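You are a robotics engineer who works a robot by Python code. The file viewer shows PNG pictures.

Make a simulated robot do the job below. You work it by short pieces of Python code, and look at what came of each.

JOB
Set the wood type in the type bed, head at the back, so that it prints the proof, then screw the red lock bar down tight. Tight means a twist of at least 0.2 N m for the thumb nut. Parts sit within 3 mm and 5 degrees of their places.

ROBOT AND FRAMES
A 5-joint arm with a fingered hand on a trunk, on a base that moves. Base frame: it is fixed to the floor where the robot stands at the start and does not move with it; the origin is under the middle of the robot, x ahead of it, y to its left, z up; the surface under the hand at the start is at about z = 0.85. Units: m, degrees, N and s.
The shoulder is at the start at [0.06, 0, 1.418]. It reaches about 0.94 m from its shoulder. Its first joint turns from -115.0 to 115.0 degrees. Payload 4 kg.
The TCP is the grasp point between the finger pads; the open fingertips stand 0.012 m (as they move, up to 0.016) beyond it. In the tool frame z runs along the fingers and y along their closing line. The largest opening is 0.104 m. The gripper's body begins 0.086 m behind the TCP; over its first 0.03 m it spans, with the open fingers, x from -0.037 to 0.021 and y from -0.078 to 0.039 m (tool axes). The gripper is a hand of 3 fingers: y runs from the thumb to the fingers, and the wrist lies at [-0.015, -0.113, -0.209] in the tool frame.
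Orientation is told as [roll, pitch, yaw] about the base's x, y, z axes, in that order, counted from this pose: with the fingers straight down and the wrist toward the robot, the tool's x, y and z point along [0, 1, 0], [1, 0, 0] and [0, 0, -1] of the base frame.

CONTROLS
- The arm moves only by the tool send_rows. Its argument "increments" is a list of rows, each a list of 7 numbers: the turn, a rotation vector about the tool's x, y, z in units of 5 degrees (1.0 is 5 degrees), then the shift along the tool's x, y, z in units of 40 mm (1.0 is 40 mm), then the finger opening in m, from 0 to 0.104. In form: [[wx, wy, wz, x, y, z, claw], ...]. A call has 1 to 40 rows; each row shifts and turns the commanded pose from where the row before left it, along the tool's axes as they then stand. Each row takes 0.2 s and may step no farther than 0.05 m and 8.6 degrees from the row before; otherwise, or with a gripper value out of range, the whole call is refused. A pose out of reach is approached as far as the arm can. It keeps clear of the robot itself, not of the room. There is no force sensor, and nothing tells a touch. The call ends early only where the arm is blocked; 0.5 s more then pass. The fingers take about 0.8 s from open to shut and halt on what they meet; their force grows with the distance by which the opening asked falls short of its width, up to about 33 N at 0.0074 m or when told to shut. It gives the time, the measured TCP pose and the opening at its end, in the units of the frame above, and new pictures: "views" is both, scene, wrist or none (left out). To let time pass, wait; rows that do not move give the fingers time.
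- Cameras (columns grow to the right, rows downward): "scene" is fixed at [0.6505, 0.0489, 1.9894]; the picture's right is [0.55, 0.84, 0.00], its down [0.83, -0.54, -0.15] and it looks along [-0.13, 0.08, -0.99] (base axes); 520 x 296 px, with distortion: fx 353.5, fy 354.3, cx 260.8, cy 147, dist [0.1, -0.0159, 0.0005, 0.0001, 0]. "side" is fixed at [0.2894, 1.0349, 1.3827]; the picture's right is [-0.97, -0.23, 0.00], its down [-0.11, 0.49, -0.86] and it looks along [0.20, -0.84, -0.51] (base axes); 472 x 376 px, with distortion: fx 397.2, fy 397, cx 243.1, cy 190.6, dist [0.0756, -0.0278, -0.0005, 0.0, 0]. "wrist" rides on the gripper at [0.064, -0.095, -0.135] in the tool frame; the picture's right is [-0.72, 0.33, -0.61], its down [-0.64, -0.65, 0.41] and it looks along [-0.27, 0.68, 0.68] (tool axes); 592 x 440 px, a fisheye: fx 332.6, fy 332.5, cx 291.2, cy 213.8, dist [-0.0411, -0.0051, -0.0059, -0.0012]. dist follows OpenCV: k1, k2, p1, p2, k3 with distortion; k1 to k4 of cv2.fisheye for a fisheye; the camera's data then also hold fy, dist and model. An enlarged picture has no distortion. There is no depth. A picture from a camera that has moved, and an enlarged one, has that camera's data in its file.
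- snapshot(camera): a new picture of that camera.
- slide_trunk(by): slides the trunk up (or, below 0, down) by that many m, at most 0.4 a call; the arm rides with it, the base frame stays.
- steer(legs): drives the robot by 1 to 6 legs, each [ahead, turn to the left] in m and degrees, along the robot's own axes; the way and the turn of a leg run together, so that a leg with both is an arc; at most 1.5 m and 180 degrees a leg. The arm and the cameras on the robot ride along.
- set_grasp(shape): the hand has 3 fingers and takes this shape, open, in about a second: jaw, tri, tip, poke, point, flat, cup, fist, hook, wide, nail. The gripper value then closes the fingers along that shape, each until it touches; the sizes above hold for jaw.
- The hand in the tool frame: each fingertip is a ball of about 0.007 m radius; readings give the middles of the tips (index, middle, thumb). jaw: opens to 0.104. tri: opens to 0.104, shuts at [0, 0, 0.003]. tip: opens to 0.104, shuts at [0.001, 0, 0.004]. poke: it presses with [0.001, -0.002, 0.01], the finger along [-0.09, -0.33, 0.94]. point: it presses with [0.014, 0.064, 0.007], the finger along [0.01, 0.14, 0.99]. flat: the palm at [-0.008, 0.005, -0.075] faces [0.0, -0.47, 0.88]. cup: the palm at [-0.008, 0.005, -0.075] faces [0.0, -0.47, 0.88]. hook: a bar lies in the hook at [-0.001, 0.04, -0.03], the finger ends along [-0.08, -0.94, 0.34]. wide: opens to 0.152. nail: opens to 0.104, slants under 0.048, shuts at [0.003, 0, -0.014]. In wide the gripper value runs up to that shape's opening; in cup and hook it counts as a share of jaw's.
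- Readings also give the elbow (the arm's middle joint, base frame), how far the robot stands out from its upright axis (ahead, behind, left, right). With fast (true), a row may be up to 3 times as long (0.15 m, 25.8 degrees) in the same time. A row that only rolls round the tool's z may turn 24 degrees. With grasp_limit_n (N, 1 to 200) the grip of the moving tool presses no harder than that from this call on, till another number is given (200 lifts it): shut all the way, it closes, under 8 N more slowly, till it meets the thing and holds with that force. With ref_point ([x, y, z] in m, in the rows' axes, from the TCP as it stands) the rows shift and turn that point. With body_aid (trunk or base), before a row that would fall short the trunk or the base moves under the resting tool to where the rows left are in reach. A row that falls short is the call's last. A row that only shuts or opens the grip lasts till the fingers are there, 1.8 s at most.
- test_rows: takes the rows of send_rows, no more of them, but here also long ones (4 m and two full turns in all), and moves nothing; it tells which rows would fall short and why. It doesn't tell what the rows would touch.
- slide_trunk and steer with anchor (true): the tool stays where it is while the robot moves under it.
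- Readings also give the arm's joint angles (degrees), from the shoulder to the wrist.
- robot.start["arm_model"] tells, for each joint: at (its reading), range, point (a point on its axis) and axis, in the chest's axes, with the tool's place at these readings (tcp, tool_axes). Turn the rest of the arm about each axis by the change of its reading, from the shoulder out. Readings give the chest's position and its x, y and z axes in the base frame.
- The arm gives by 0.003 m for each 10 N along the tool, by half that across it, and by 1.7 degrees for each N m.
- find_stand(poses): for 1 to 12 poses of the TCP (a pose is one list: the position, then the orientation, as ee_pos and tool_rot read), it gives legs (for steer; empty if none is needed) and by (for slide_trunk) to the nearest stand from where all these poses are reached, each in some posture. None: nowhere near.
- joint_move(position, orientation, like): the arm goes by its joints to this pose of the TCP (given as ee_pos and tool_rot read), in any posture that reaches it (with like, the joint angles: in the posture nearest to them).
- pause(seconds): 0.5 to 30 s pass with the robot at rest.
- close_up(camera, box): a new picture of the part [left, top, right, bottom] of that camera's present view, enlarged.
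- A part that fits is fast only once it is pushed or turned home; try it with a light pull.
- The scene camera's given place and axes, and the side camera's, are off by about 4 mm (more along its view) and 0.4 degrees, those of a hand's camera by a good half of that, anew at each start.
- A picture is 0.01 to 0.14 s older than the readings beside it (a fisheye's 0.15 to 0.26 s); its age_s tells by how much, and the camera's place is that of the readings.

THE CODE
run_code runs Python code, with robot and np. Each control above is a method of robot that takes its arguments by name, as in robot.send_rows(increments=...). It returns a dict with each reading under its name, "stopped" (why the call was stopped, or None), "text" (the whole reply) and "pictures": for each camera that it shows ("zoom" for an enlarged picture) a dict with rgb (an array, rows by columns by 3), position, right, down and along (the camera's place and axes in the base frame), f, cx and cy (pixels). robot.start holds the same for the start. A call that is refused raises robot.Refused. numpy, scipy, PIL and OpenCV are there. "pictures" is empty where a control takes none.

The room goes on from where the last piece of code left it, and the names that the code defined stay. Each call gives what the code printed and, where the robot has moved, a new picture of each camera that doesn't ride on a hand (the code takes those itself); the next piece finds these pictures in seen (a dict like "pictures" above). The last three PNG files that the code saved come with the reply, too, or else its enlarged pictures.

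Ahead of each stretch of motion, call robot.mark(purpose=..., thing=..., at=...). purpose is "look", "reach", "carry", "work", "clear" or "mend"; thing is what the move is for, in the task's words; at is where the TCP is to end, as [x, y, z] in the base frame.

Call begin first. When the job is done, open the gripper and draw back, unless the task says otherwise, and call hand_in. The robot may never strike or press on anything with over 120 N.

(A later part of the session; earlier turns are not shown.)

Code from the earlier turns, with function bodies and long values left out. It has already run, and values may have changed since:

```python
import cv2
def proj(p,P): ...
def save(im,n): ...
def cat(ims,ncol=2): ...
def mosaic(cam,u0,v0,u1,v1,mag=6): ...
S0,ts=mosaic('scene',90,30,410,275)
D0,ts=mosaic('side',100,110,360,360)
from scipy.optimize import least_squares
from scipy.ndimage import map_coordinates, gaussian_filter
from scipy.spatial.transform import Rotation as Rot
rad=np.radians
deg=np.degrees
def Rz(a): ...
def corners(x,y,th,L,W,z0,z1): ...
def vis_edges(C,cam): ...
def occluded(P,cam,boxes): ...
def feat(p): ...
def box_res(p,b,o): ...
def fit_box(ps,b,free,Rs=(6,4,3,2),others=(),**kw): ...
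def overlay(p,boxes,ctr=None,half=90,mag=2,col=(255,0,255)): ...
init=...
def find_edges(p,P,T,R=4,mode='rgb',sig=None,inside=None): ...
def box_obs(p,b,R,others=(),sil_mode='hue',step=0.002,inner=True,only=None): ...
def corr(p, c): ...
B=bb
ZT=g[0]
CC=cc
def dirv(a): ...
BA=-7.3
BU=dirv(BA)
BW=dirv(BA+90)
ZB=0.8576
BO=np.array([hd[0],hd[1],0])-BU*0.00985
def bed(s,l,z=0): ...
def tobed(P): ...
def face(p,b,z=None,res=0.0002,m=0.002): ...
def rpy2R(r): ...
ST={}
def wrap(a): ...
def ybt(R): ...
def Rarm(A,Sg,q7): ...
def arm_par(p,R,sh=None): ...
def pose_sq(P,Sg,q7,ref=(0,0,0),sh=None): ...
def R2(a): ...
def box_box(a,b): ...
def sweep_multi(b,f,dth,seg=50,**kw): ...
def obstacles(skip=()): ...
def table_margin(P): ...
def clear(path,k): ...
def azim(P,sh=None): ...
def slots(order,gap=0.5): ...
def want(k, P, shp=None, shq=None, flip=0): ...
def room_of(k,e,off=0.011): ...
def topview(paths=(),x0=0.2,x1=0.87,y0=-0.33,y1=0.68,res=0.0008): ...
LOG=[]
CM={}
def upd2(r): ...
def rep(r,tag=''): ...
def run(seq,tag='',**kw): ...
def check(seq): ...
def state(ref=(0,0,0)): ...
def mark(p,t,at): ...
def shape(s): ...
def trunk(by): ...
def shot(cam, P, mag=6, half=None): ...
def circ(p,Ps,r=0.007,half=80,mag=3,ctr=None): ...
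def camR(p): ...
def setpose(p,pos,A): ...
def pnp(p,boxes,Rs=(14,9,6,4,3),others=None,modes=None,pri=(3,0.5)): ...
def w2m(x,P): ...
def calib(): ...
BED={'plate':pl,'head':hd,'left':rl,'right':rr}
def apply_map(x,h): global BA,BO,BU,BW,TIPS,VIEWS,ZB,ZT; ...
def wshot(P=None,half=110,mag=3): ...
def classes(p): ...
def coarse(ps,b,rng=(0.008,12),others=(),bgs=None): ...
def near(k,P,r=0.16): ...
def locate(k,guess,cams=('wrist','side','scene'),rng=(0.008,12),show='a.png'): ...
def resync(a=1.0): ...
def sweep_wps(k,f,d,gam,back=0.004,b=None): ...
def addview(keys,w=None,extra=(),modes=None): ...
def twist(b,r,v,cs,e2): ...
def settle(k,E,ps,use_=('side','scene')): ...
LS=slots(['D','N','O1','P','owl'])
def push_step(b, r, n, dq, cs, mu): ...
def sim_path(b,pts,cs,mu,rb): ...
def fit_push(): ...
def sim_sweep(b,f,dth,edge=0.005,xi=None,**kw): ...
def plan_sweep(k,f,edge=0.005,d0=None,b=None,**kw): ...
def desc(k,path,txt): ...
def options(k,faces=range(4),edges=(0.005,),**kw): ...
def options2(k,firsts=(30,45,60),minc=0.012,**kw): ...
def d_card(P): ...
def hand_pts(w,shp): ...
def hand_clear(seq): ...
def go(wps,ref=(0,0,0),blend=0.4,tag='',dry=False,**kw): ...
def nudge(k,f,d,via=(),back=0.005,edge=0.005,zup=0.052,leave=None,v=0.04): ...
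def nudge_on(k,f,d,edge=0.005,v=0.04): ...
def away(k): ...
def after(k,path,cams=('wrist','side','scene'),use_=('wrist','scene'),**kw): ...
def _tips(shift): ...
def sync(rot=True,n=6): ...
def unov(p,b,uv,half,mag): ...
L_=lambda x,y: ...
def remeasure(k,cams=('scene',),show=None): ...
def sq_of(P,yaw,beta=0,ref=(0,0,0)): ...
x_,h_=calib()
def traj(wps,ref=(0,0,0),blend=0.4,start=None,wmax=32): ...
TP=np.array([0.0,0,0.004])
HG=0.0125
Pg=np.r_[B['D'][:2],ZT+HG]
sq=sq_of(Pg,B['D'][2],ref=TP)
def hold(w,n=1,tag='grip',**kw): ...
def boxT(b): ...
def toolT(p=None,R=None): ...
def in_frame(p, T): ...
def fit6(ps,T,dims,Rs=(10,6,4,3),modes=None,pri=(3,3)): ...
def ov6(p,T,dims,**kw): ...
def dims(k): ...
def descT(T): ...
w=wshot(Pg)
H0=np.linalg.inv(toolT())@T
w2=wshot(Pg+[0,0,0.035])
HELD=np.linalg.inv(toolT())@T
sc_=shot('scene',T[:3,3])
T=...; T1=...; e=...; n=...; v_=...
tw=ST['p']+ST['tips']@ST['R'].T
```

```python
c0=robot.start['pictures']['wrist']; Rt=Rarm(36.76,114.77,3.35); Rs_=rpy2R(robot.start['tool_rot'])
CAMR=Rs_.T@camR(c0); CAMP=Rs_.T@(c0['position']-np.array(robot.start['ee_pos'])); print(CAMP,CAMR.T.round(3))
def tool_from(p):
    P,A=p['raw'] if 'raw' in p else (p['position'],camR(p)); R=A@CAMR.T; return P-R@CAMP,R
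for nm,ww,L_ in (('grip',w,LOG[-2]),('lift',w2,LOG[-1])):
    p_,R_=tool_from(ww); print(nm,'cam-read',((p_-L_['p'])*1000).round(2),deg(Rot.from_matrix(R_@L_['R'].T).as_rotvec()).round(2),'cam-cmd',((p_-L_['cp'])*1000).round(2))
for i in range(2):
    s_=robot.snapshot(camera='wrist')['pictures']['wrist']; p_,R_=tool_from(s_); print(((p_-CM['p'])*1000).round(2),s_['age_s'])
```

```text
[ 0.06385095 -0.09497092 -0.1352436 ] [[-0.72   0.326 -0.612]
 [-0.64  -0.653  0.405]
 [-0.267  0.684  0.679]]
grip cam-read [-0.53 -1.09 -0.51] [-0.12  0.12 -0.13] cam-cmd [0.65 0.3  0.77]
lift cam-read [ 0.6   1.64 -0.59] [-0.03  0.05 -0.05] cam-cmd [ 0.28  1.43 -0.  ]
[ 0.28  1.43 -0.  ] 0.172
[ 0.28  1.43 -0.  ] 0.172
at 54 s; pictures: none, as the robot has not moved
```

```python
apply_map(x_*0.7,h_)
def cmdT(): return toolT(CM['p'],CM['R'])
def wshot(P=None,half=110,mag=3,box=None):
    cam=setpose(robot.start['pictures']['wrist'],CM['p']+CM['R']@CAMP,CM['R']@CAMR)
    if box is None:
        if P is None: box=(60,120,420,440)
        else: c=proj(cam,P); box=(max(0,c[0]-half),max(0,c[1]-half),min(592,c[0]+half),min(440,c[1]+half))
    p,_=mosaic('wrist',*box,mag=mag); ST['pcam']=tool_from(p)
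    p=setpose(p,cam['position'],camR(cam)); q=corr(p,CC['wrist']); q['raw']=(p['position'],camR(p)); return q
def held_now(k,T0,mode='hue',Rs=(16,10,6,4,3)):
    w=wshot(T0[:3,3]); T,v_,e,n=fit6([w],T0,dims(k),Rs=Rs,modes=mode,pri=(1.0,1.0)); print('in hand',v_.round(2),round(e,2),n)
    return np.linalg.inv(cmdT())@T,w
HELD,w=held_now('D',cmdT()@HELD,Rs=(25,16,10,6,4,3))
def place_pose(H,s,l,z,yaw=None):
    # tool pose on the arm's manifold that puts the held thing's middle there, square to the bed and level end to end
    P=bed(s,l,z); yaw=BA if yaw is None else yaw; ref=H[:3,3]
    def f(x):
        p,R=pose_sq(P,x[0],x[1],ref); a=R@H[:3,0]; return [wrap(deg(np.arctan2(a[1],a[0]))-yaw),deg(np.arcsin(a[2]))]
    x=least_squares(f,arm_par(CM['p'],CM['R'])[1:]).x; p,R=pose_sq(P,x[0],x[1],ref); roll=deg(np.arcsin((R@H[:3,1])[2]))
    return P,x,roll
hh=dims('D')[2]/2; SS={k:50. for k in LS}
P,sq,roll=place_pose(HELD,50,LS['D']-1.5,ZB+hh+0.016); print(P,sq,roll,state()[3:5])
ref=HELD[:3,3]; cur=state(ref)[:3]
go([(cur+[-0.01,0,0.008],None,None,0.1),(P+[0.02,-0.005,0.022],sq,None,0.2),(P,None,None,0.08)],ref=ref,tag='over slot')
T0=cmdT()@HELD; w=wshot(box=(60,100,460,440)); sc_=shot('scene',P); sd_=shot('side',P)
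save(cat([ov6(w,T0,dims('D'),half=420,mag=0.7),ov6(sc_,T0,dims('D'),half=130,mag=2.2),ov6(sd_,T0,dims('D'),half=130,mag=2.2)],3),'a.png'); print(descT(T0))
```

```text
ZT 0.8515889811128028 ZB 0.8579309305768945 BO [0.53596306 0.08416999 0.        ] -7.5377550202160695
in hand [ 0.52  1.11 -0.28 -1.26  0.14  0.89] 0.14 85
[0.49589908 0.1625529  0.88435347] [139.23750706  30.48074978] 0.005208394442543284 [139.16695674  29.30938067]
over slot t 56.7 tcp [0.4942 0.1615 0.8907] err mm [-1.9 -0.7  0.2] deg [-0.04  0.04 -0.08] w 0.0456 
pos [0.4959 0.1626 0.8844] bed [50.  72.5] roll 0.0 pitch 0.0 yaw -7.5
at 57 s; pictures: scene, side, a.png
```

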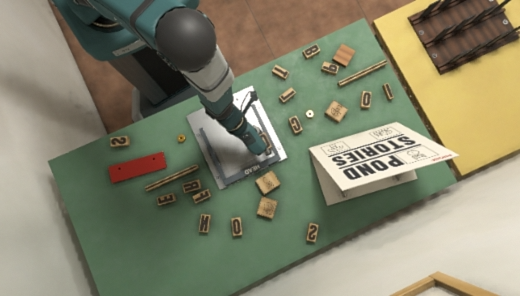

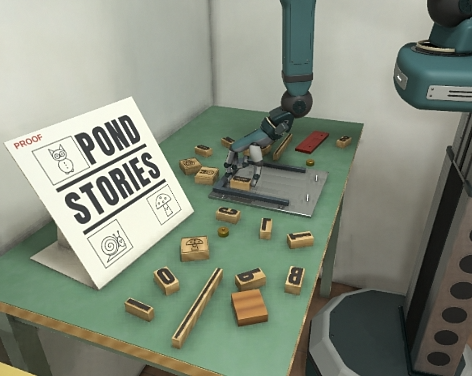

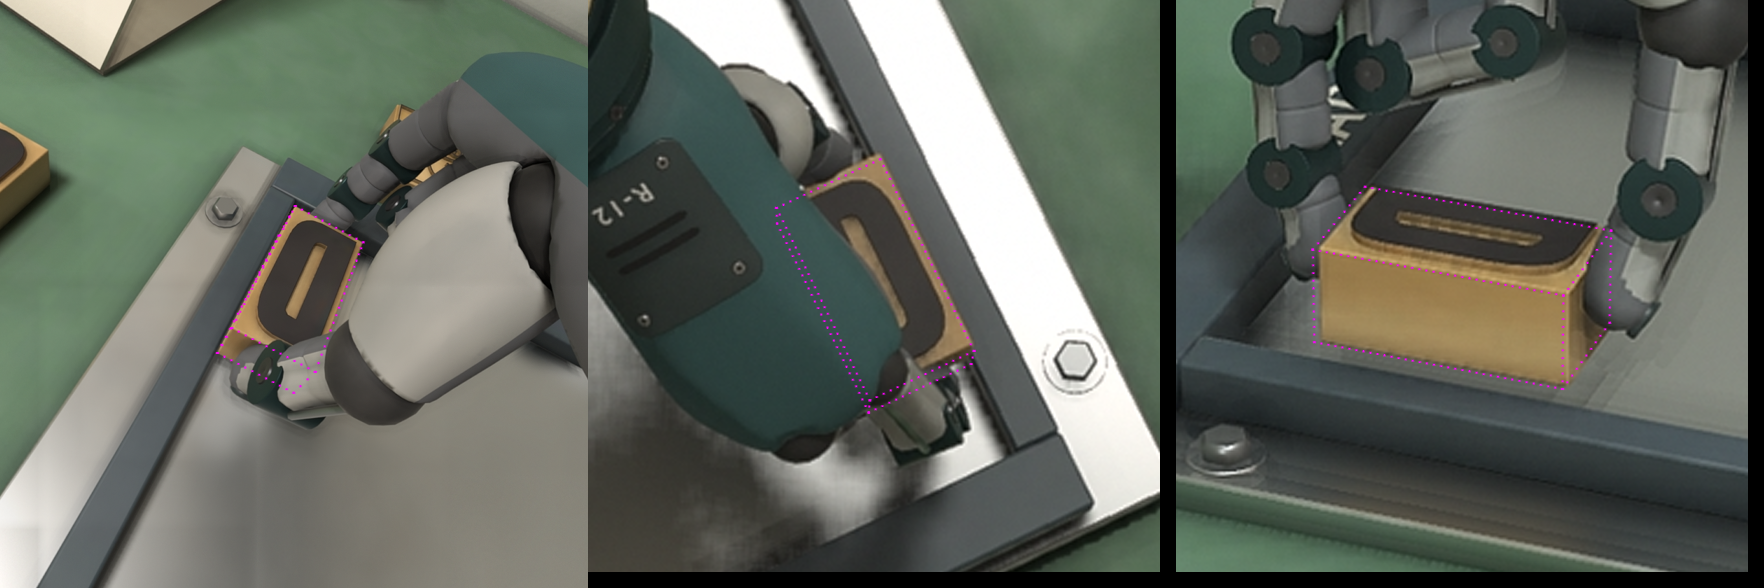

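```python
def bedboxes(v):
    # v: dx,dl,dyaw, inner half, rail w, rail h, head w, rail len, (mm)
    a=BA+v[2]; u=dirv(a); w_=dirv(a+90); o=BO+BU*v[0]/1000+BW*v[1]/1000; hi,rw,rh,hw,ln=np.array(v[3:8])/1000
    mk=lambda c,L,W:np.array([c[0],c[1],a,L,W,ZB,ZB+rh])
    return [mk(o+u*hw/2,hw,2*(hi+rw)),mk(o-u*ln/2+w_*(hi+rw/2),ln,rw),mk(o-u*ln/2-w_*(hi+rw/2),ln,rw)]
Sx,Dx=corr(S0,CC['scene']),corr(D0,CC['side']); Dbox=np.array([P[0],P[1],BA,0.056,0.032,P[2]-0.012,P[2]+0.012])
v=np.r_[0,0,0,88.8,10,13,20,183,np.zeros(6)]
for R in (5,3,2):
    wq=corr(w,v[8:]); bx=bedboxes(v); plb=BED['plate']
    obs=[(i,j,box_obs(p,b_,R*(2 if i==2 else 1),[o for o in bx if o is not b_]+([Dbox] if i==2 else []),sil_mode='rgb')) for i,p in enumerate((Sx,Dx,wq)) for j,b_ in enumerate(bx)]
    op=box_obs(wq,plb,R*2,bx,sil_mode='rgb'); oc=box_obs(wq,B['C'],R*2)
    def f(v):
        ps_=(Sx,Dx,corr(w,v[8:])); bx=bedboxes(v)
        return np.concatenate([box_res(ps_[i],bx[j],o)*(0.6 if i==2 else 1) for i,j,o in obs]+[box_res(ps_[2],plb,op)*0.6,box_res(ps_[2],B['C'],oc)*0.6,v[8:11]/1.5,v[11:]/0.3])
    r=least_squares(f,v,loss='cauchy',f_scale=0.6); v=r.x
print(v.round(2)); wq=corr(w,v[8:]); BV=v[:8].copy()
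T,v_,e,n=fit6([sc_,sd_],T0,dims('D'),modes='warm',Rs=(8,6,4,3)); print('fixed',v_.round(2),round(e,2),n,descT(T))
T2,v_,e,n=fit6([wq],T0,dims('D'),modes='warm',Rs=(12,8,6,4,3),pri=(1,1)); print('wrist',v_.round(2),round(e,2),n,descT(T2))
save(cat([overlay(wq,bedboxes(v)+[plb],ctr=bed(70,70,ZB),half=420,mag=1.0),overlay(Sx,bedboxes(v),ctr=bed(60,0,ZB),half=230,mag=1.82)],2),'a.png')
```

```text
[ 2.0000e-02 -8.0000e-02  3.0000e-02  8.7570e+01  1.1540e+01  1.2860e+01
  1.9870e+01  1.8405e+02  2.1800e+00  1.8000e-01 -5.8000e-01  8.0000e-02
 -3.9000e-01  4.6000e-01]
fixed [-1.45  0.36  0.95 -1.05  0.46 -0.11] 0.1 165 pos [0.4945 0.1631 0.8853] bed [51.4 72.8] roll -1.0 pitch 0.5 yaw -7.6
wrist [ 0.05 -0.34  0.4   0.56  0.03 -0.2 ] 0.03 86 pos [0.4959 0.1622 0.8848] bed [50.  72.1] roll 0.6 pitch 0.0 yaw -7.7
at 57 s; pictures: a.png
```

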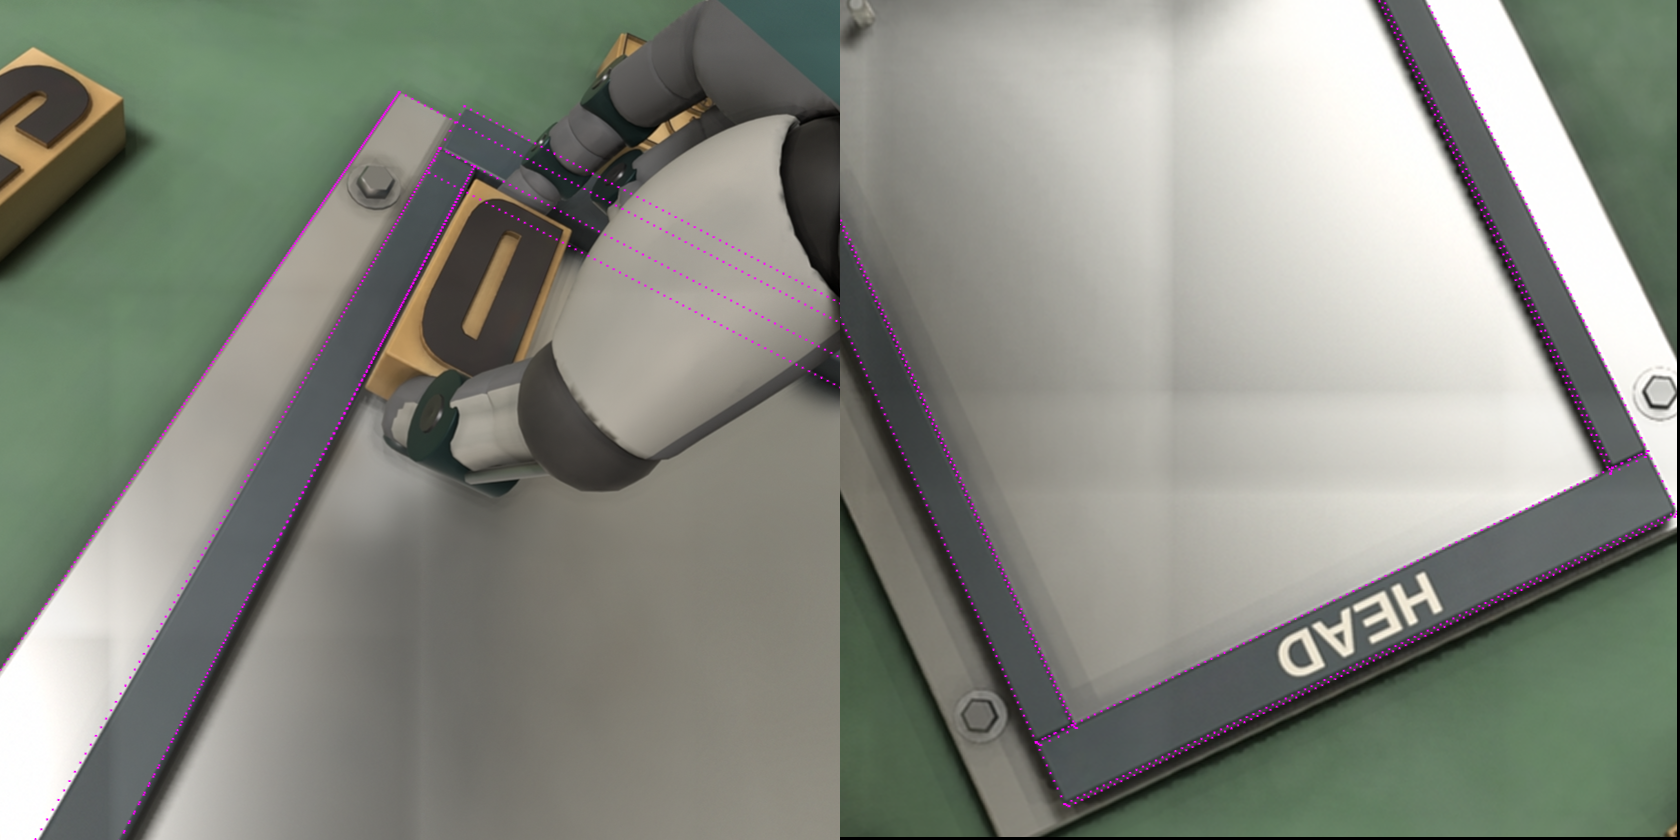

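```python
def profile(p,s0,s1,l0,l1,z,n=60):
    ls=np.arange(l0,l1,0.05); ss=np.linspace(s0,s1,n)
    P=BO-BU*ss[:,None,None]/1000+BW*ls[None,:,None]/1000+[0,0,z]; uv=proj(p,P)
    return ls,np.stack([map_coordinates(p['rgb'][...,k].astype(float),[uv[...,1],uv[...,0]],order=1) for k in range(3)],-1).mean(0)
def plot(curves,x0,x1,W=760,H=300,ymax=256):
    im=np.full((H,W,3),255,np.uint8)
    for x in range(int(np.ceil(x0)),int(x1)+1):
        c=int((x-x0)/(x1-x0)*W); cv2.line(im,(c,0),(c,H),(225,225,225),1)
        if x%2==0: cv2.putText(im,str(x),(c-8,H-4),0,0.35,(0,0,0),1)
    for (xs,ys),col in curves: cv2.polylines(im,[np.int32(np.c_[(xs-x0)/(x1-x0)*W,H-15-ys/ymax*(H-20)])],False,col,1,cv2.LINE_AA)
    return im
zr=ZB+0.013; ims=[]
for p,s0,s1,l0,l1 in ((Sx,20,160,80,105),(Sx,20,160,-105,-80),(Dx,20,160,75,125),(Dx,20,160,-110,-60)):
    ls,pr=profile(p,s0,s1,l0,l1,zr); ims.append(plot([((ls,pr[:,0]),(255,0,0)),((ls,pr[:,2]),(0,0,255))],l0,l1))
save(cat(ims,2),'a.png')
def obed(ps,s0,s1,l0,l1,z,res=0.25):
    ss=np.arange(s0,s1,res); ls=np.arange(l1,l0,-res); P=BO-BU*ss[:,None,None]/1000+BW*ls[None,:,None]/1000+[0,0,z]
    uv=proj(ps,P).astype(np.float32); return cv2.remap(ps['rgb'],uv[...,0],uv[...,1],cv2.INTER_CUBIC)
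save(np.hstack([obed(Sx,160,195,75,110,zr,0.07),obed(Sx,160,195,-110,-75,zr,0.07),obed(Dx,160,195,75,110,zr,0.07)]),'b.png')
```

```text
at 57 s; pictures: a.png, b.png
```

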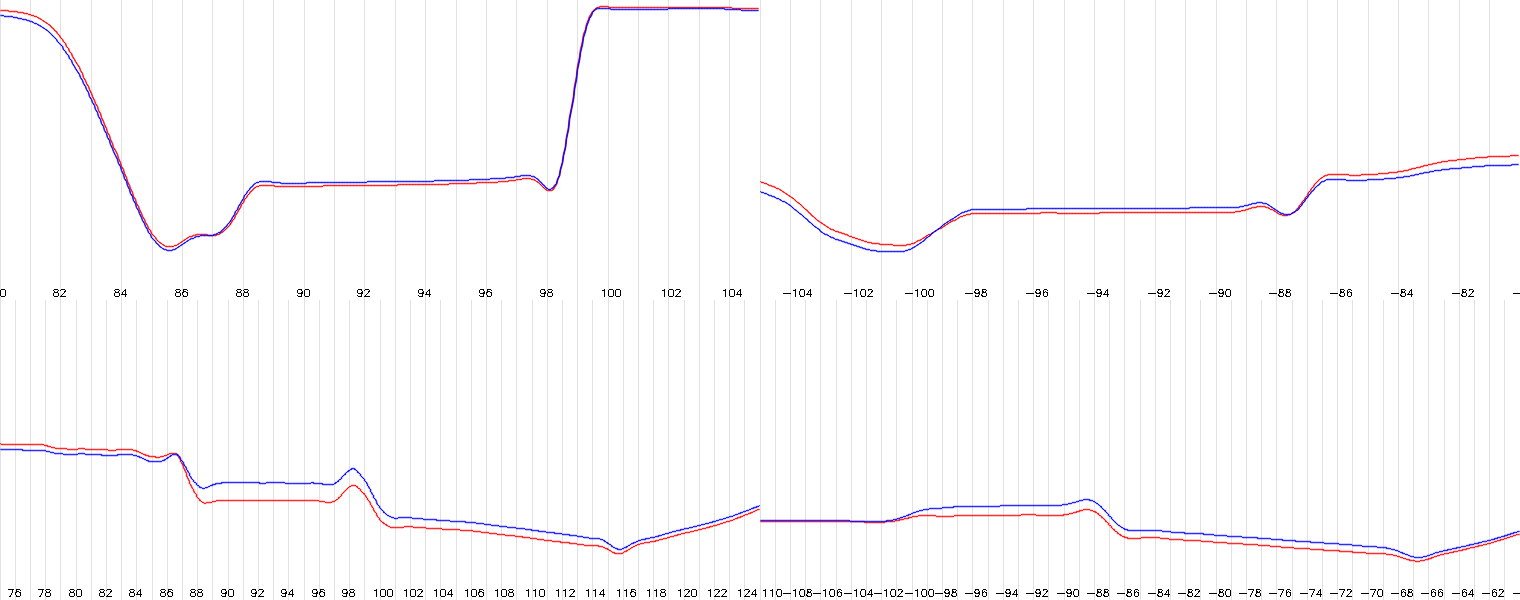

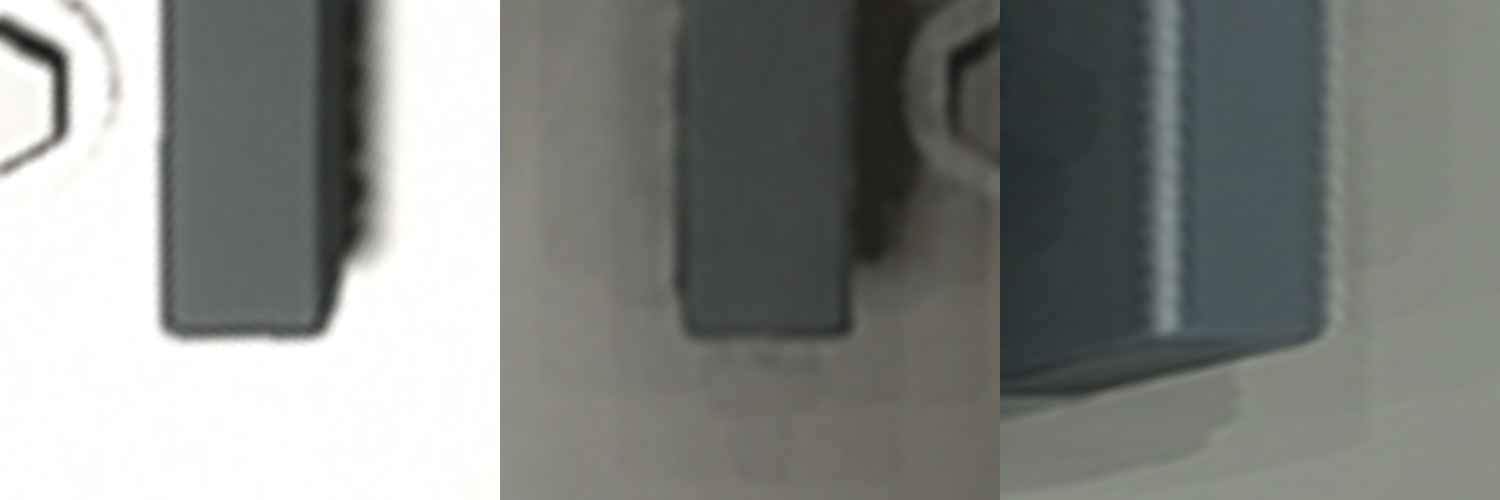

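```python
HI=87.1; BO=BO-BW*0.00015
BX=bedboxes(np.r_[0,0,0,HI,12,13,20,184]); BED.update(head=BX[0],left=BX[1],right=BX[2])
err=np.array([-0.7,0,0.7])/1000   # seen minus meant (x,y,z)
ref=HELD[:3,3]
def at(s,l,dz,k): return bed(s,l,ZB+dims(k)[2]/2+dz/1000)-err
lD=HI-13.85
go([(at(50,lD-1.8,12,'D'),None,None,0.03),(at(50,lD-1.8,0.6,'D'),None,None,0.035),(at(50,lD+0.4,0.0,'D'),sq_of(at(50,lD,0,'D'),BA+ybt(CM['R'])[0]-deg(np.arctan2(*(CM['R']@HELD[:3,0])[1::-1])),ybt(CM['R'])[1],ref),None,0.008)],ref=ref,blend=0.2,tag='set')
T0=cmdT()@HELD; sc_=shot('scene',T0[:3,3]); sd_=shot('side',T0[:3,3]); w=wshot(T0[:3,3])
T,v_,e,n=fit6([sc_,sd_],T0,dims('D'),modes='warm',Rs=(8,6,4,3)); print('fixed',v_.round(2),round(e,2),n,descT(T))
save(cat([ov6(w,T0,dims('D'),half=260,mag=1),ov6(sc_,T,dims('D'),half=100,mag=2.6),ov6(sd_,T,dims('D'),half=100,mag=2.6)],3),'a.png')
```

```text
set t 57.8 tcp [0.4975 0.1622 0.8757] err mm [ 0.5 -1.   1.9] deg [ 0.02  0.03 -0.13] w 0.0454 
fixed [-0.81 -0.95 -0.14 12.64  0.18  1.23] 0.14 134 pos [0.4958 0.1628 0.8675] bed [50.1 72.8] roll 12.7 pitch 0.0 yaw -6.3
at 58 s; pictures: scene, side, a.png
```

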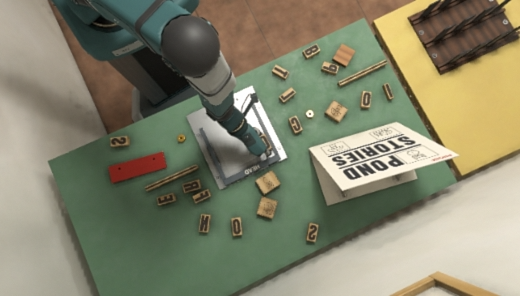

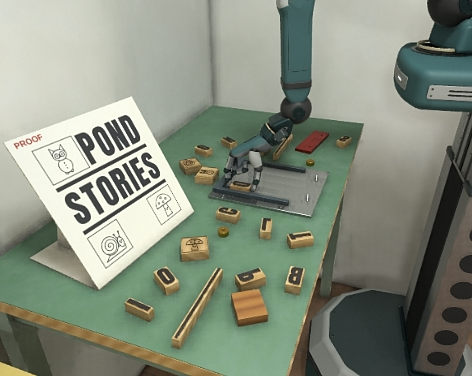

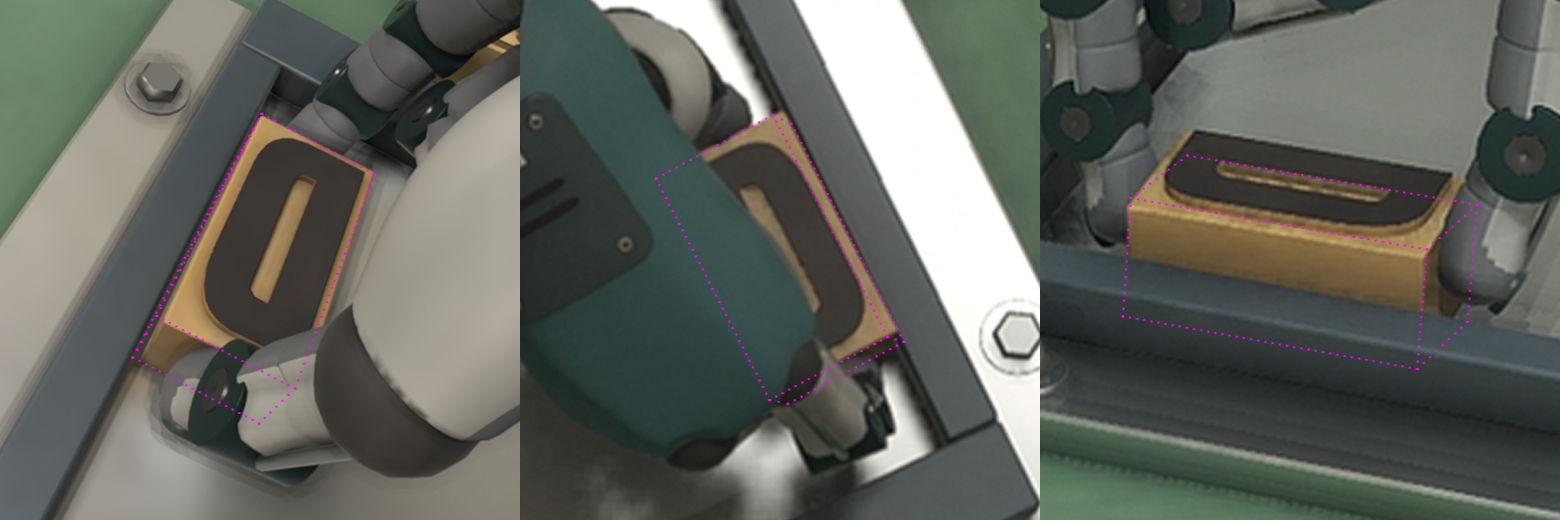

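```python
def box_obs(p,b,R,others=(),sil_mode='hue',step=0.002,inner=True,only=None,T=None):
    C=corners(*b); I=[];J=[];A=[];Q=[];N=[]; ins=proj(p,C.mean(0))
    for (i,j),sil,a in vis_edges(C,p['position']):
        if only is not None and (i,j) not in only: continue
        if not sil and (not inner or min(a)<0.10): continue
        Ln=np.linalg.norm(C[j]-C[i]); n=max(2,int(Ln/step)); m=min(0.3,0.002/Ln); t=np.linspace(m,1-m,n)
        P=C[i]+t[:,None]*(C[j]-C[i])
        if np.linalg.norm(proj(p,C[j])-proj(p,C[i]))<9: continue
        q,nn,ok,g=find_edges(p,P,np.tile((C[j]-C[i])/Ln,(n,1)),R,sil_mode if sil else 'rgb',inside=ins)
        if sil and sil_mode=='warm': ok&=g>9
        if len(others):
            ok&=~(occluded(P,p['position'],others) if T is None else occluded(P@T[:3,:3].T+T[:3,3],T[:3,:3]@p['position']+T[:3,3],others))
        I+=[i]*ok.sum(); J+=[j]*ok.sum(); A+=list(t[ok]); Q+=list(q[ok]); N+=list(nn[ok])
    return np.array(I,int),np.array(J,int),np.array(A),np.array(Q).reshape(-1,2),np.array(N).reshape(-1,2)
PLACED=[]
def occl(skip=None): return [BED['head'],BED['left'],BED['right']]+[B[j] for j in PLACED if j!=skip]
def fit6(ps,T,dims,Rs=(10,6,4,3),modes=None,pri=(3,3),others=()):
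    b=np.array([0,0,0,dims[0],dims[1],-dims[2]/2,dims[2]/2]); T=T.copy()
    for p in ps: feat(p)
    def mv(v):
        D_=np.eye(4); D_[:3,:3]=Rot.from_rotvec(rad(v[3:])).as_matrix(); D_[:3,3]=v[:3]/1000; return T@D_
    v=np.zeros(6)
    for R in Rs:
        obs=[box_obs(in_frame(p,mv(v)),b,R*(1 if p.get('cam')=='wrist' else 0.6),others,inner=R<=4,sil_mode=modes or 'hue',T=mv(v)) for p in ps]
        def f(v):
            e=np.concatenate([box_res(in_frame(p,mv(v)),b,o) for p,o in zip(ps,obs)]); s=max(0.5,R/6)
            return np.concatenate([np.sign(e)*s*np.sqrt(np.log1p((e/s)**2)),v[:3]/pri[0]*0.8,v[3:]/pri[1]*0.8])
        r=least_squares(f,v); v=r.x
    return mv(v),v,float(np.median(np.abs(r.fun))),len(r.fun)
T,v_,e,n=fit6([sc_,sd_],T0,dims('D'),modes='warm',Rs=(6,4,3),others=occl(),pri=(1,0.7)); print('fixed',v_.round(2),round(e,2),n,descT(T),'bottom',(T[2,3]-dims('D')[2]/2-ZB)*1000)
T2,v_,e,n=fit6([w],T0,dims('D'),modes='warm',others=occl(),pri=(0.5,0.7)); print('wrist',v_.round(2),round(e,2),n,descT(T2))
save(cat([ov6(w,T2,dims('D'),half=260,mag=1),ov6(sc_,T,dims('D'),half=100,mag=2.6),ov6(sd_,T,dims('D'),half=100,mag=2.6)],3),'a.png')
```

```text
fixed [ 1.6  -0.51 -2.04 -0.03 -0.21  1.15] 0.18 95 pos [0.4983 0.1629 0.8656] bed [47.7 73.2] roll 0.0 pitch -0.2 yaw -6.3 bottom -2.7435809183168347
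wrist [ 0.14 -0.6  -0.14  0.11 -0.16  1.56] 0.13 76 pos [0.4968 0.163  0.8675] bed [49.2 73.1] roll 0.2 pitch -0.2 yaw -5.9
at 58 s; pictures: a.png
```

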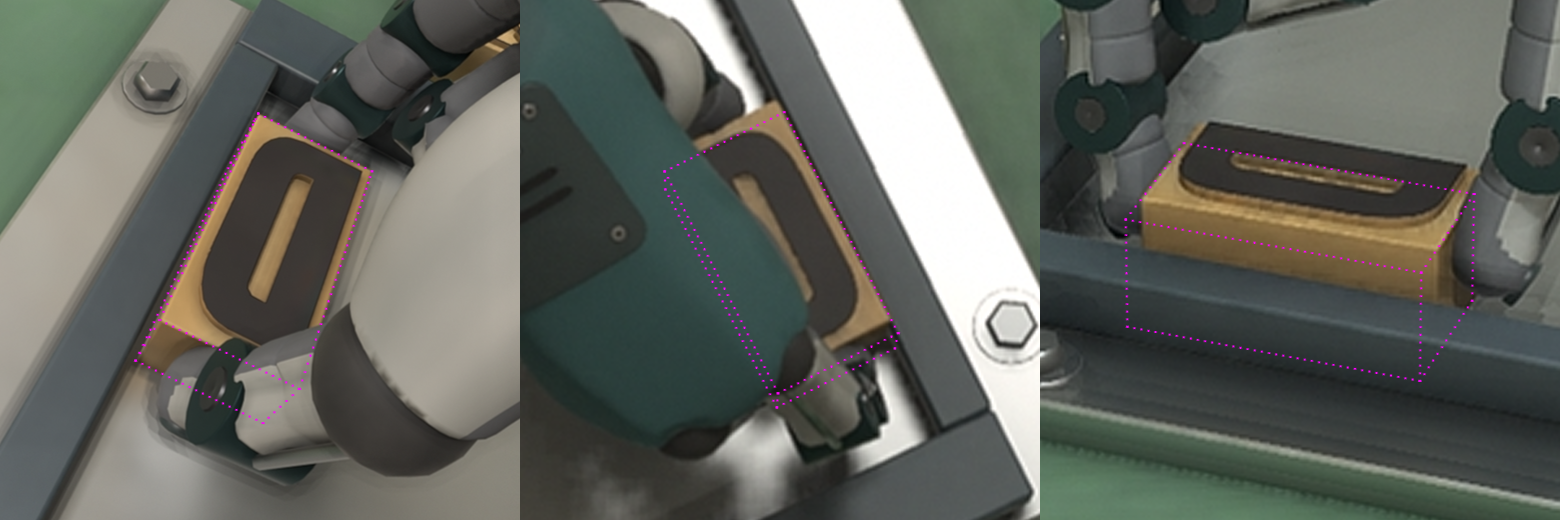

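```python
Sx=corr(S0,CC['scene']); Dx=corr(D0,CC['side']); FH=0.002
B0={}
init_th={'S1':135.2,'S2':-116.1,'N':5.2-180,'blank':25.9}
# poses as they lay in the first pictures
for k,(c,r_,th,L,W) in init.items():
    b=B[k].copy()
    if k in('P','owl','D','O1','N'):
        x0={'P':(0.4019,0.4196,-56.4),'owl':(0.6757,0.1557,-86.6),'D':(0.8046,0.0486,105.1),'O1':(0.6707,-0.0263,11.8),'N':(0.6109,-0.0989,-174.8)}[k]
        b[:3]=x0; b[:2]+=[-0.002,-0.002]; b=coarse([Sx],b,(0.004,2)); b=fit_box([Sx],b,[0,1,2],Rs=(4,3,2),inner=False)[0]
    B0[k]=b
CONT={}
def make_cont(k,fh=FH):
    b=B0[k]; res=0.0001; f=face(Sx,b,b[6]+fh,res,0).astype(np.float32); wd=cv2.GaussianBlur(f[...,0]-f[...,2],(0,0),2)
    lo,hi=np.percentile(wd[25:-25,25:-25],[8,92]) if k not in('I','rule1','rule2','N') else (np.percentile(wd[25:-25,25:-25],8),np.percentile(wd[10:-10,10:-10],88))
    m=(wd<(lo+hi)/2).astype(np.uint8); m[:9]=m[-9:]=0; m[:,:9]=m[:,-9:]=0
    cs,_=cv2.findContours(m,cv2.RETR_LIST,cv2.CHAIN_APPROX_NONE); P=[];Nn=[]; sm=cv2.GaussianBlur(m.astype(np.float32),(0,0),4); gy,gx=np.gradient(sm)
    for c in cs:
        if len(c)<150: continue
        for (u,v) in c[::15,0]:
            g=np.array([gy[v,u],gx[v,u]]); n=np.linalg.norm(g)
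            if n<0.085 or min(u,v,m.shape[1]-u,m.shape[0]-v)<12: continue
            g/=n; P.append([b[3]/2-v*res+g[0]*0.00005,b[4]/2-u*res+g[1]*0.00005,(b[6]-b[5])/2+fh]); Nn.append([g[0],g[1],0])
    return np.array(P),np.array(Nn)   # normals point from the black face out to the wood
for k in ['P','O1','N','D','S1','S2','T','O2','R','I','E','rule1','rule2']: CONT[k]=make_cont(k)
def wood_im(p):
    if 'wd' not in p:
        im=feat(p); p['wd']=im[...,0]-im[...,2]; p['wn']=np.clip(p['wd']/(im.sum(-1)+30)/0.17,0,1)
    return p['wd'],p['wn']
def model_pts(k,p,T,others):
    d=dims(k); C=corners(0,0,0,d[0],d[1],-d[2]/2,d[2]/2); cam=T[:3,:3].T@(p['position']-T[:3,3]); P=[];Tg=[];Out=[];kind=[]
    for (i,j),sil,a in vis_edges(C,cam):
        Ln=np.linalg.norm(C[j]-C[i]); n=max(2,int(Ln/0.0015)); t=np.linspace(0.0015/Ln,1-0.0015/Ln,n); q=C[i]+t[:,None]*(C[j]-C[i])
        if not sil and min(a)<0.12: continue
        P+=list(q); Tg+=[(C[j]-C[i])/Ln]*n; Out+=list(q/np.linalg.norm(q,axis=1,keepdims=True)); kind+=[0 if sil else 2]*n
    P,Tg,Out,kind=map(np.array,(P,Tg,Out,kind))
    if k in CONT:
        c,nn=CONT[k]; lo,hi=c.min(0),c.max(0)
        # edges hidden behind the raised face
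        hid=occluded(P,cam,[np.array([0,0,0,hi[0]-lo[0],hi[1]-lo[1],d[2]/2+1e-4,hi[2]])]); P,Tg,Out,kind=P[~hid],Tg[~hid],Out[~hid],kind[~hid]
        P=np.vstack([P,c]); Tg=np.vstack([Tg,np.c_[-nn[:,1],nn[:,0],nn[:,2]]]); Out=np.vstack([Out,-nn]); kind=np.r_[kind,np.ones(len(c),int)]
    Pw=P@T[:3,:3].T+T[:3,3]; uv=proj(p,Pw); t=proj(p,Pw+Tg@T[:3,:3].T*1e-4)-uv; tl=np.linalg.norm(t,axis=1); t/=tl[:,None]; n=np.c_[-t[:,1],t[:,0]]
    o=np.where((kind==1)[:,None],proj(p,Pw+Out@T[:3,:3].T*1e-4)-uv,uv-proj(p,T[:3,3])); n*=np.sign((o*n).sum(1))[:,None]   # from wood to not wood
    h,w=p['rgb'].shape[:2]; ok=(uv[:,0]>10)&(uv[:,0]<w-10)&(uv[:,1]>10)&(uv[:,1]<h-10)&(tl>0.25*np.median(tl))
    if len(others): ok&=~occluded(Pw,p['position'],others)
    return P[ok],n[ok],kind[ok]
def samp(im,q): return map_coordinates(im,[q[...,1],q[...,0]],order=1,mode='nearest')
def edge_meas(p,uv,n,kind,R):
    wd,wn=wood_im(p); s=np.arange(-R-1,R+1.01,0.25); t=np.c_[-n[:,1],n[:,0]]; im=feat(p)
    Q=[uv[:,None]+s[None,:,None]*n[:,None]+o*t[:,None] for o in(-1,0,1)]
    v=sum(samp(wd,q) for q in Q)/3; g=np.maximum(v[:,:-4]-v[:,4:],0)
    if (kind==2).any():
        l=sum(samp(im[...,0],q[kind==2]) for q in Q)/3; g[kind==2]=np.abs(l[:,:-4]-l[:,4:])
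    ss=s[2:-2]; pk=np.zeros_like(g,bool); pk[:,1:-1]=(g[:,1:-1]>=g[:,:-2])&(g[:,1:-1]>g[:,2:]); sc=np.where(pk,np.sqrt(g)*np.exp(-0.5*(ss/R)**2),0)
    kk=sc.argmax(1); i=np.arange(len(uv)); idx=(kk[:,None]+np.arange(-4,5)).clip(0,len(ss)-1); gg=np.maximum(g[i[:,None],idx]-0.6*g[i,kk][:,None],0)+1e-9
    off=(gg*ss[idx]).sum(1)/gg.sum(1); return uv+off[:,None]*n,(sc.max(1)>0)&(g[i,kk]>(5 if p.get('cam')=='wrist' else 7))
def movT(T,v):
    D_=np.eye(4); D_[:3,:3]=Rot.from_rotvec(rad(v[3:])).as_matrix(); D_[:3,3]=np.array(v[:3])/1000; return T@D_
def xf(T,P): return P@T[:3,:3].T+T[:3,3]
def fitm(k,ps,T,free=(0,1,2,3,4,5),rng=3.0,yrng=3.0,pri=(2,2),others=None):
    others=occl(k) if others is None else others; free=list(free)
    M=[model_pts(k,p,T,others) for p in ps]; pxm=[p['f']/abs((T[:3,3]-p['position'])@p['along'])/1000 for p in ps]
    def score(v,dmm):
        Tv=movT(T,v); s=0
        for p,(P,n,kd),m in zip(ps,M,pxm):
            a=kd<2; uv=proj(p,xf(Tv,P[a])); wn=wood_im(p)[1]; d=n[a]*max(1.0,dmm*m); s+=(samp(wn,uv-d)-samp(wn,uv+d)).clip(-0.3,1).sum()
        return s
    v=np.zeros(6)
    if rng:
        g=np.arange(-rng,rng+0.01,1.0); gz=g if 2 in free else [0]; gy=np.arange(-yrng,yrng+0.01,3.0) if yrng else [0]
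        v=max((np.array([a,b,c,0,0,y]) for a in g for b in g for c in (gz if len(ps)>1 else [0]) for y in gy),key=lambda v:score(v,0.8)-0.3*(v[:3]@v[:3]))
    W=np.r_[[1/pri[0]]*3,[1/pri[1]]*3]*0.6
    for Rm in (1.3,0.9,0.6):
        Tv=movT(T,v); obs=[]
        for p,m in zip(ps,pxm):
            P,n,kd=model_pts(k,p,Tv,others); q,ok=edge_meas(p,proj(p,xf(Tv,P)),n,kd,max(1.5,Rm*m)); obs.append((P[ok],n[ok],q[ok]))
        def res(x):
            vv=v.copy(); vv[free]=x; Tv=movT(T,vv); return [((proj(p,xf(Tv,P))-q)*n).sum(1)/max(1,m/2.2) for p,(P,n,q),m in zip(ps,obs,pxm)],vv
        def f(x):
            e,vv=res(x); e=np.concatenate(e); s=0.5; return np.r_[np.sign(e)*s*np.sqrt(np.log1p((e/s)**2)),vv*W]
        v[free]=least_squares(f,v[free]).x
    e=res(v[free])[0]; return movT(T,v),v,[(len(x),round(float(np.median(np.abs(x))),2) if len(x) else 0) for x in e]
def ovm(k,p,T,half=100,mag=2.6,others=None):
    c=proj(p,T[:3,3]); M=np.array([[mag,0,-mag*(c[0]-half)],[0,mag,-mag*(c[1]-half)]],float); im=cv2.warpAffine(p['rgb'],M,(int(2*half*mag),int(2*half*mag)),flags=cv2.INTER_CUBIC)
    P,n,kd=model_pts(k,p,T,occl(k) if others is None else others)
    for q,kk in zip(proj(p,xf(T,P))*mag+M[:,2],kd): cv2.circle(im,(int(q[0]*8),int(q[1]*8)),6,[(255,0,255),(0,255,255),(255,0,0)][kk],-1,cv2.LINE_AA,3)
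    return im
def show3(k,ps,T,name='a.png'): save(cat([ovm(k,p,T,*((240,0.9) if p.get('cam')=='wrist' else (90,2.4))) for p in ps],3),name)
def botz(k,T): return round((T[2,3]-dims(k)[2]/2-ZB)*1000,2)
for k in ['T','P','O2']:
    T_,v_,e=fitm(k,[Sx,Dx],boxT(B0[k]),rng=0,others=[]); print(k,v_.round(2),e)
T,v_,e=fitm('D',[sc_,sd_],T0); print(v_.round(2),e,descT(T),botz('D',T)); show3('D',[w,sc_,sd_],T)
```

```text
T [-0.03  0.    0.08 -0.27 -0.11 -0.04] [(204, 0.21), (237, 0.25)]
P [ 0.03  0.04  0.15  0.19 -0.08 -0.11] [(229, 0.25), (292, 0.16)]
O2 [-0.05  0.01  0.04 -0.06  0.05 -0.03] [(299, 0.17), (310, 0.13)]
[-0.97 -1.26  2.43 -1.01  0.21  1.43] [(117, 0.18), (170, 0.29)] pos [0.4956 0.1625 0.8701] bed [50.3 72.5] roll -1.0 pitch 0.2 yaw -6.1 1.73
at 58 s; pictures: a.png
```

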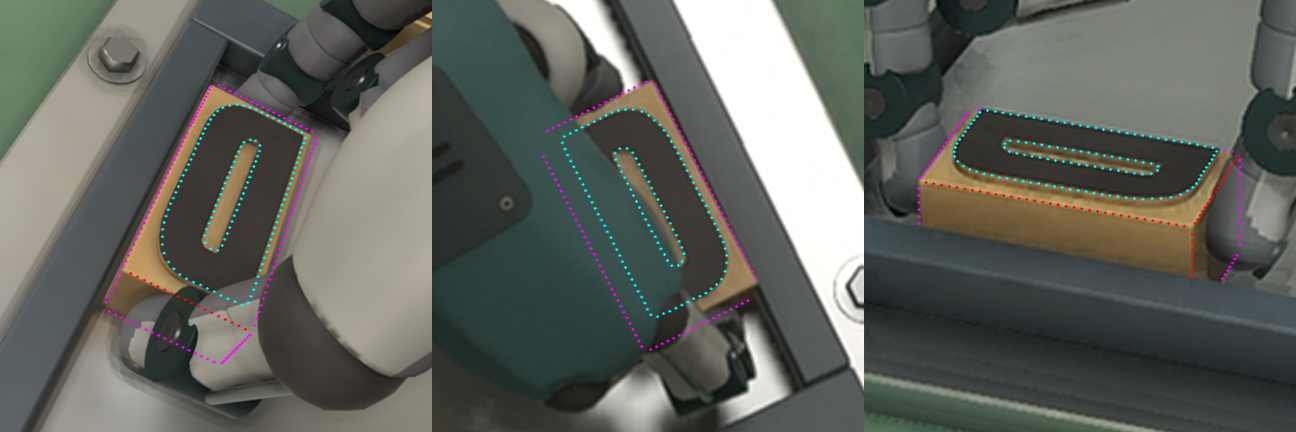

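```python
print(ST['tips'])
def shift(ds=0,dl=0,dz=0): return -BU*ds/1000+BW*dl/1000+np.array([0,0,dz/1000])
def slide(moves,ref,v=0.012,tag='slide',blend=0.2,**kw):
    # small straight moves that keep the hand's heading and pitch
    P=state(ref)[:3]; yaw,beta,_=ybt(CM['R']); w=[]
    for m in moves:
        P=P+shift(*m[:3]); w.append((P,sq_of(P,yaw,beta,ref),m[3] if len(m)>3 else None,v))
    return go(w,ref=ref,blend=blend,tag=tag,**kw)
def look(k,T0,cams=('scene','side'),show=True,**kw):
    ps=[shot(c,T0[:3,3]) for c in cams]; T,v_,e=fitm(k,ps,T0,**kw); print(k,'off',v_.round(2),e,descT(T),'bottom',botz(k,T))
    if show: show3(k,ps,T)
    return T
slide([(0,1.0,-1.9)],ref); print(ST['tips'])
T=look('D',cmdT()@HELD)
```

```text
[[ 0.0001  0.0293  0.0041]
 [-0.0093 -0.0026 -0.0593]
 [-0.0007 -0.0325  0.0035]]
slide t 58.5 tcp [0.4968 0.164  0.875 ] err mm [-0.3 -0.2  3.1] deg [ 0.02  0.03 -0.13] w 0.0458 
[[ 0.0001  0.0293  0.0041]
 [-0.0093 -0.0026 -0.0593]
 [-0.0004 -0.0327  0.0023]]
D off [-1.06 -1.67  4.35 -1.24  0.27  0.42] [(116, 0.17), (169, 0.28)] pos [0.4956 0.1631 0.8701] bed [50.4 73.1] roll -1.1 pitch 0.3 yaw -7.1 bottom 1.75
at 59 s; pictures: scene, side, a.png
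```

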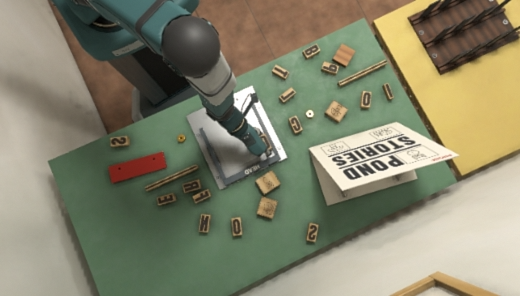

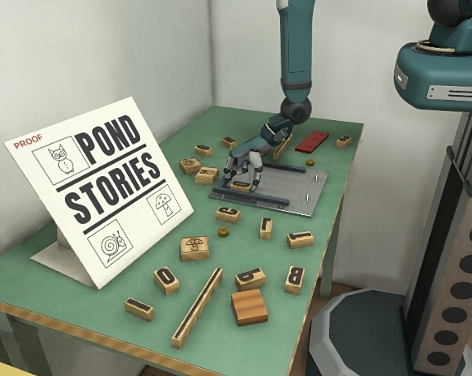

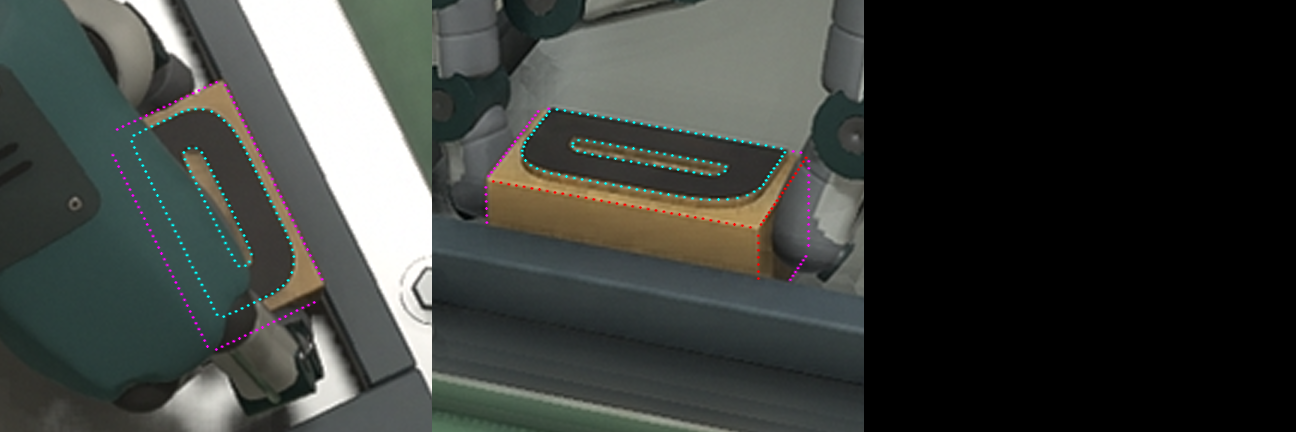

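```python
ZR=ZB+0.013; ZB=0.8597
for b in BED.values():
    if b is not BED['plate']: b[5]=ZB
BED['plate'][6]=ZB
def setB(k,T,z0=None):
    z0=ZB if z0 is None else z0; h=dims(k)[2]; B[k]=np.array([T[0,3],T[1,3],deg(np.arctan2(T[1,0],T[0,0])),B[k][3],B[k][4],z0,z0+h])
setB('D',T); PLACED.append('D')
mark('clear','D sort',CM['p']+[0,0,0.04])
slide([(0,-0.3,3.3)],ref,v=0.02,tag='ease',blend=0)
hold(0.058,tag='open')
TP=np.array([0,-0.0008,0.004])
def reach(k,w=0.064,via=(),hg=None,zup=0.05,yaw=None,off=(0,0)):
    hg=HG if hg is None else hg; b=B[k]; yaw=b[2] if yaw is None else yaw; Pg=np.r_[b[:2]+R2(b[2])@np.array(off)/1000,b[5]+hg]; sq=sq_of(Pg,yaw,0,TP); cur=state(TP)[:3]; zt=max(ZT+zup,cur[2])
    wp=[]
    if cur[2]<ZB+0.04: zt=max(zt,ZB+0.048); wp+=[(cur+[0,0,0.012],None,None,0.06),(np.r_[cur[:2],zt],None,None,0.12)]
    wp+=[(np.r_[q[:2],zt+0.008],None,w,0.2) for q in via]+[(np.r_[Pg[:2],ZT+zup],sq,w,0.2),(Pg+[0,0,0.012],None,None,0.09),(Pg,None,None,0.04)]
    mark('reach',NAME(k),Pg); go(wp,ref=TP,tag='at '+k); return Pg
def NAME(k): return {'owl':'owl cut','snail':'snail cut','mush':'mushroom cut','blank':'blank spacer','rule1':'rule','rule2':'rule','bar':'red lock bar'}.get(k,k.rstrip('12')+' sort')
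remeasure('N',('scene','side'))
Pg=reach('N')
T=look('D',boxT(B['D']),free=(0,1,5)); setB('D',T)
tw=ST['p']+ST['tips']@ST['R'].T; print('tips in frame',((tw[[0,2],:2]-B['N'][:2])@R2(B['N'][2])*1000).round(1),(tw[[0,2],2]-ZT).round(4))
```

```text
ease t 59.2 tcp [0.4971 0.1638 0.8759] err mm [ 0.  -0.1  0.7] deg [ 0.16  0.11 -0.03] w 0.0458 
open t 60.3 tcp [0.4963 0.1657 0.8755] err mm [-0.8  1.8  0.3] deg [ 0.17  0.21 -0.03] w 0.0587 
N [  0.6056  -0.1319 -39.7755] moved [ 0.1 -0.2 -0.1] res 0.26 171
at N t 63.7 tcp [ 0.6042 -0.1337  0.8679] err mm [-1.2 -0.3  0. ] deg [-0.13 -0.02 -0.12] w 0.0641 
D off [-0.02  0.25  0.    0.    0.   -0.18] [(194, 0.24), (197, 0.3)] pos [0.4956 0.1633 0.8701] bed [50.4 73.3] roll 0.0 pitch 0.0 yaw -7.3 bottom 0.0
tips in frame [[ 39.1  -1.6]
 [-39.   -1.7]] [0.012  0.0137]
at 64 s; pictures: scene, side, a.png
```

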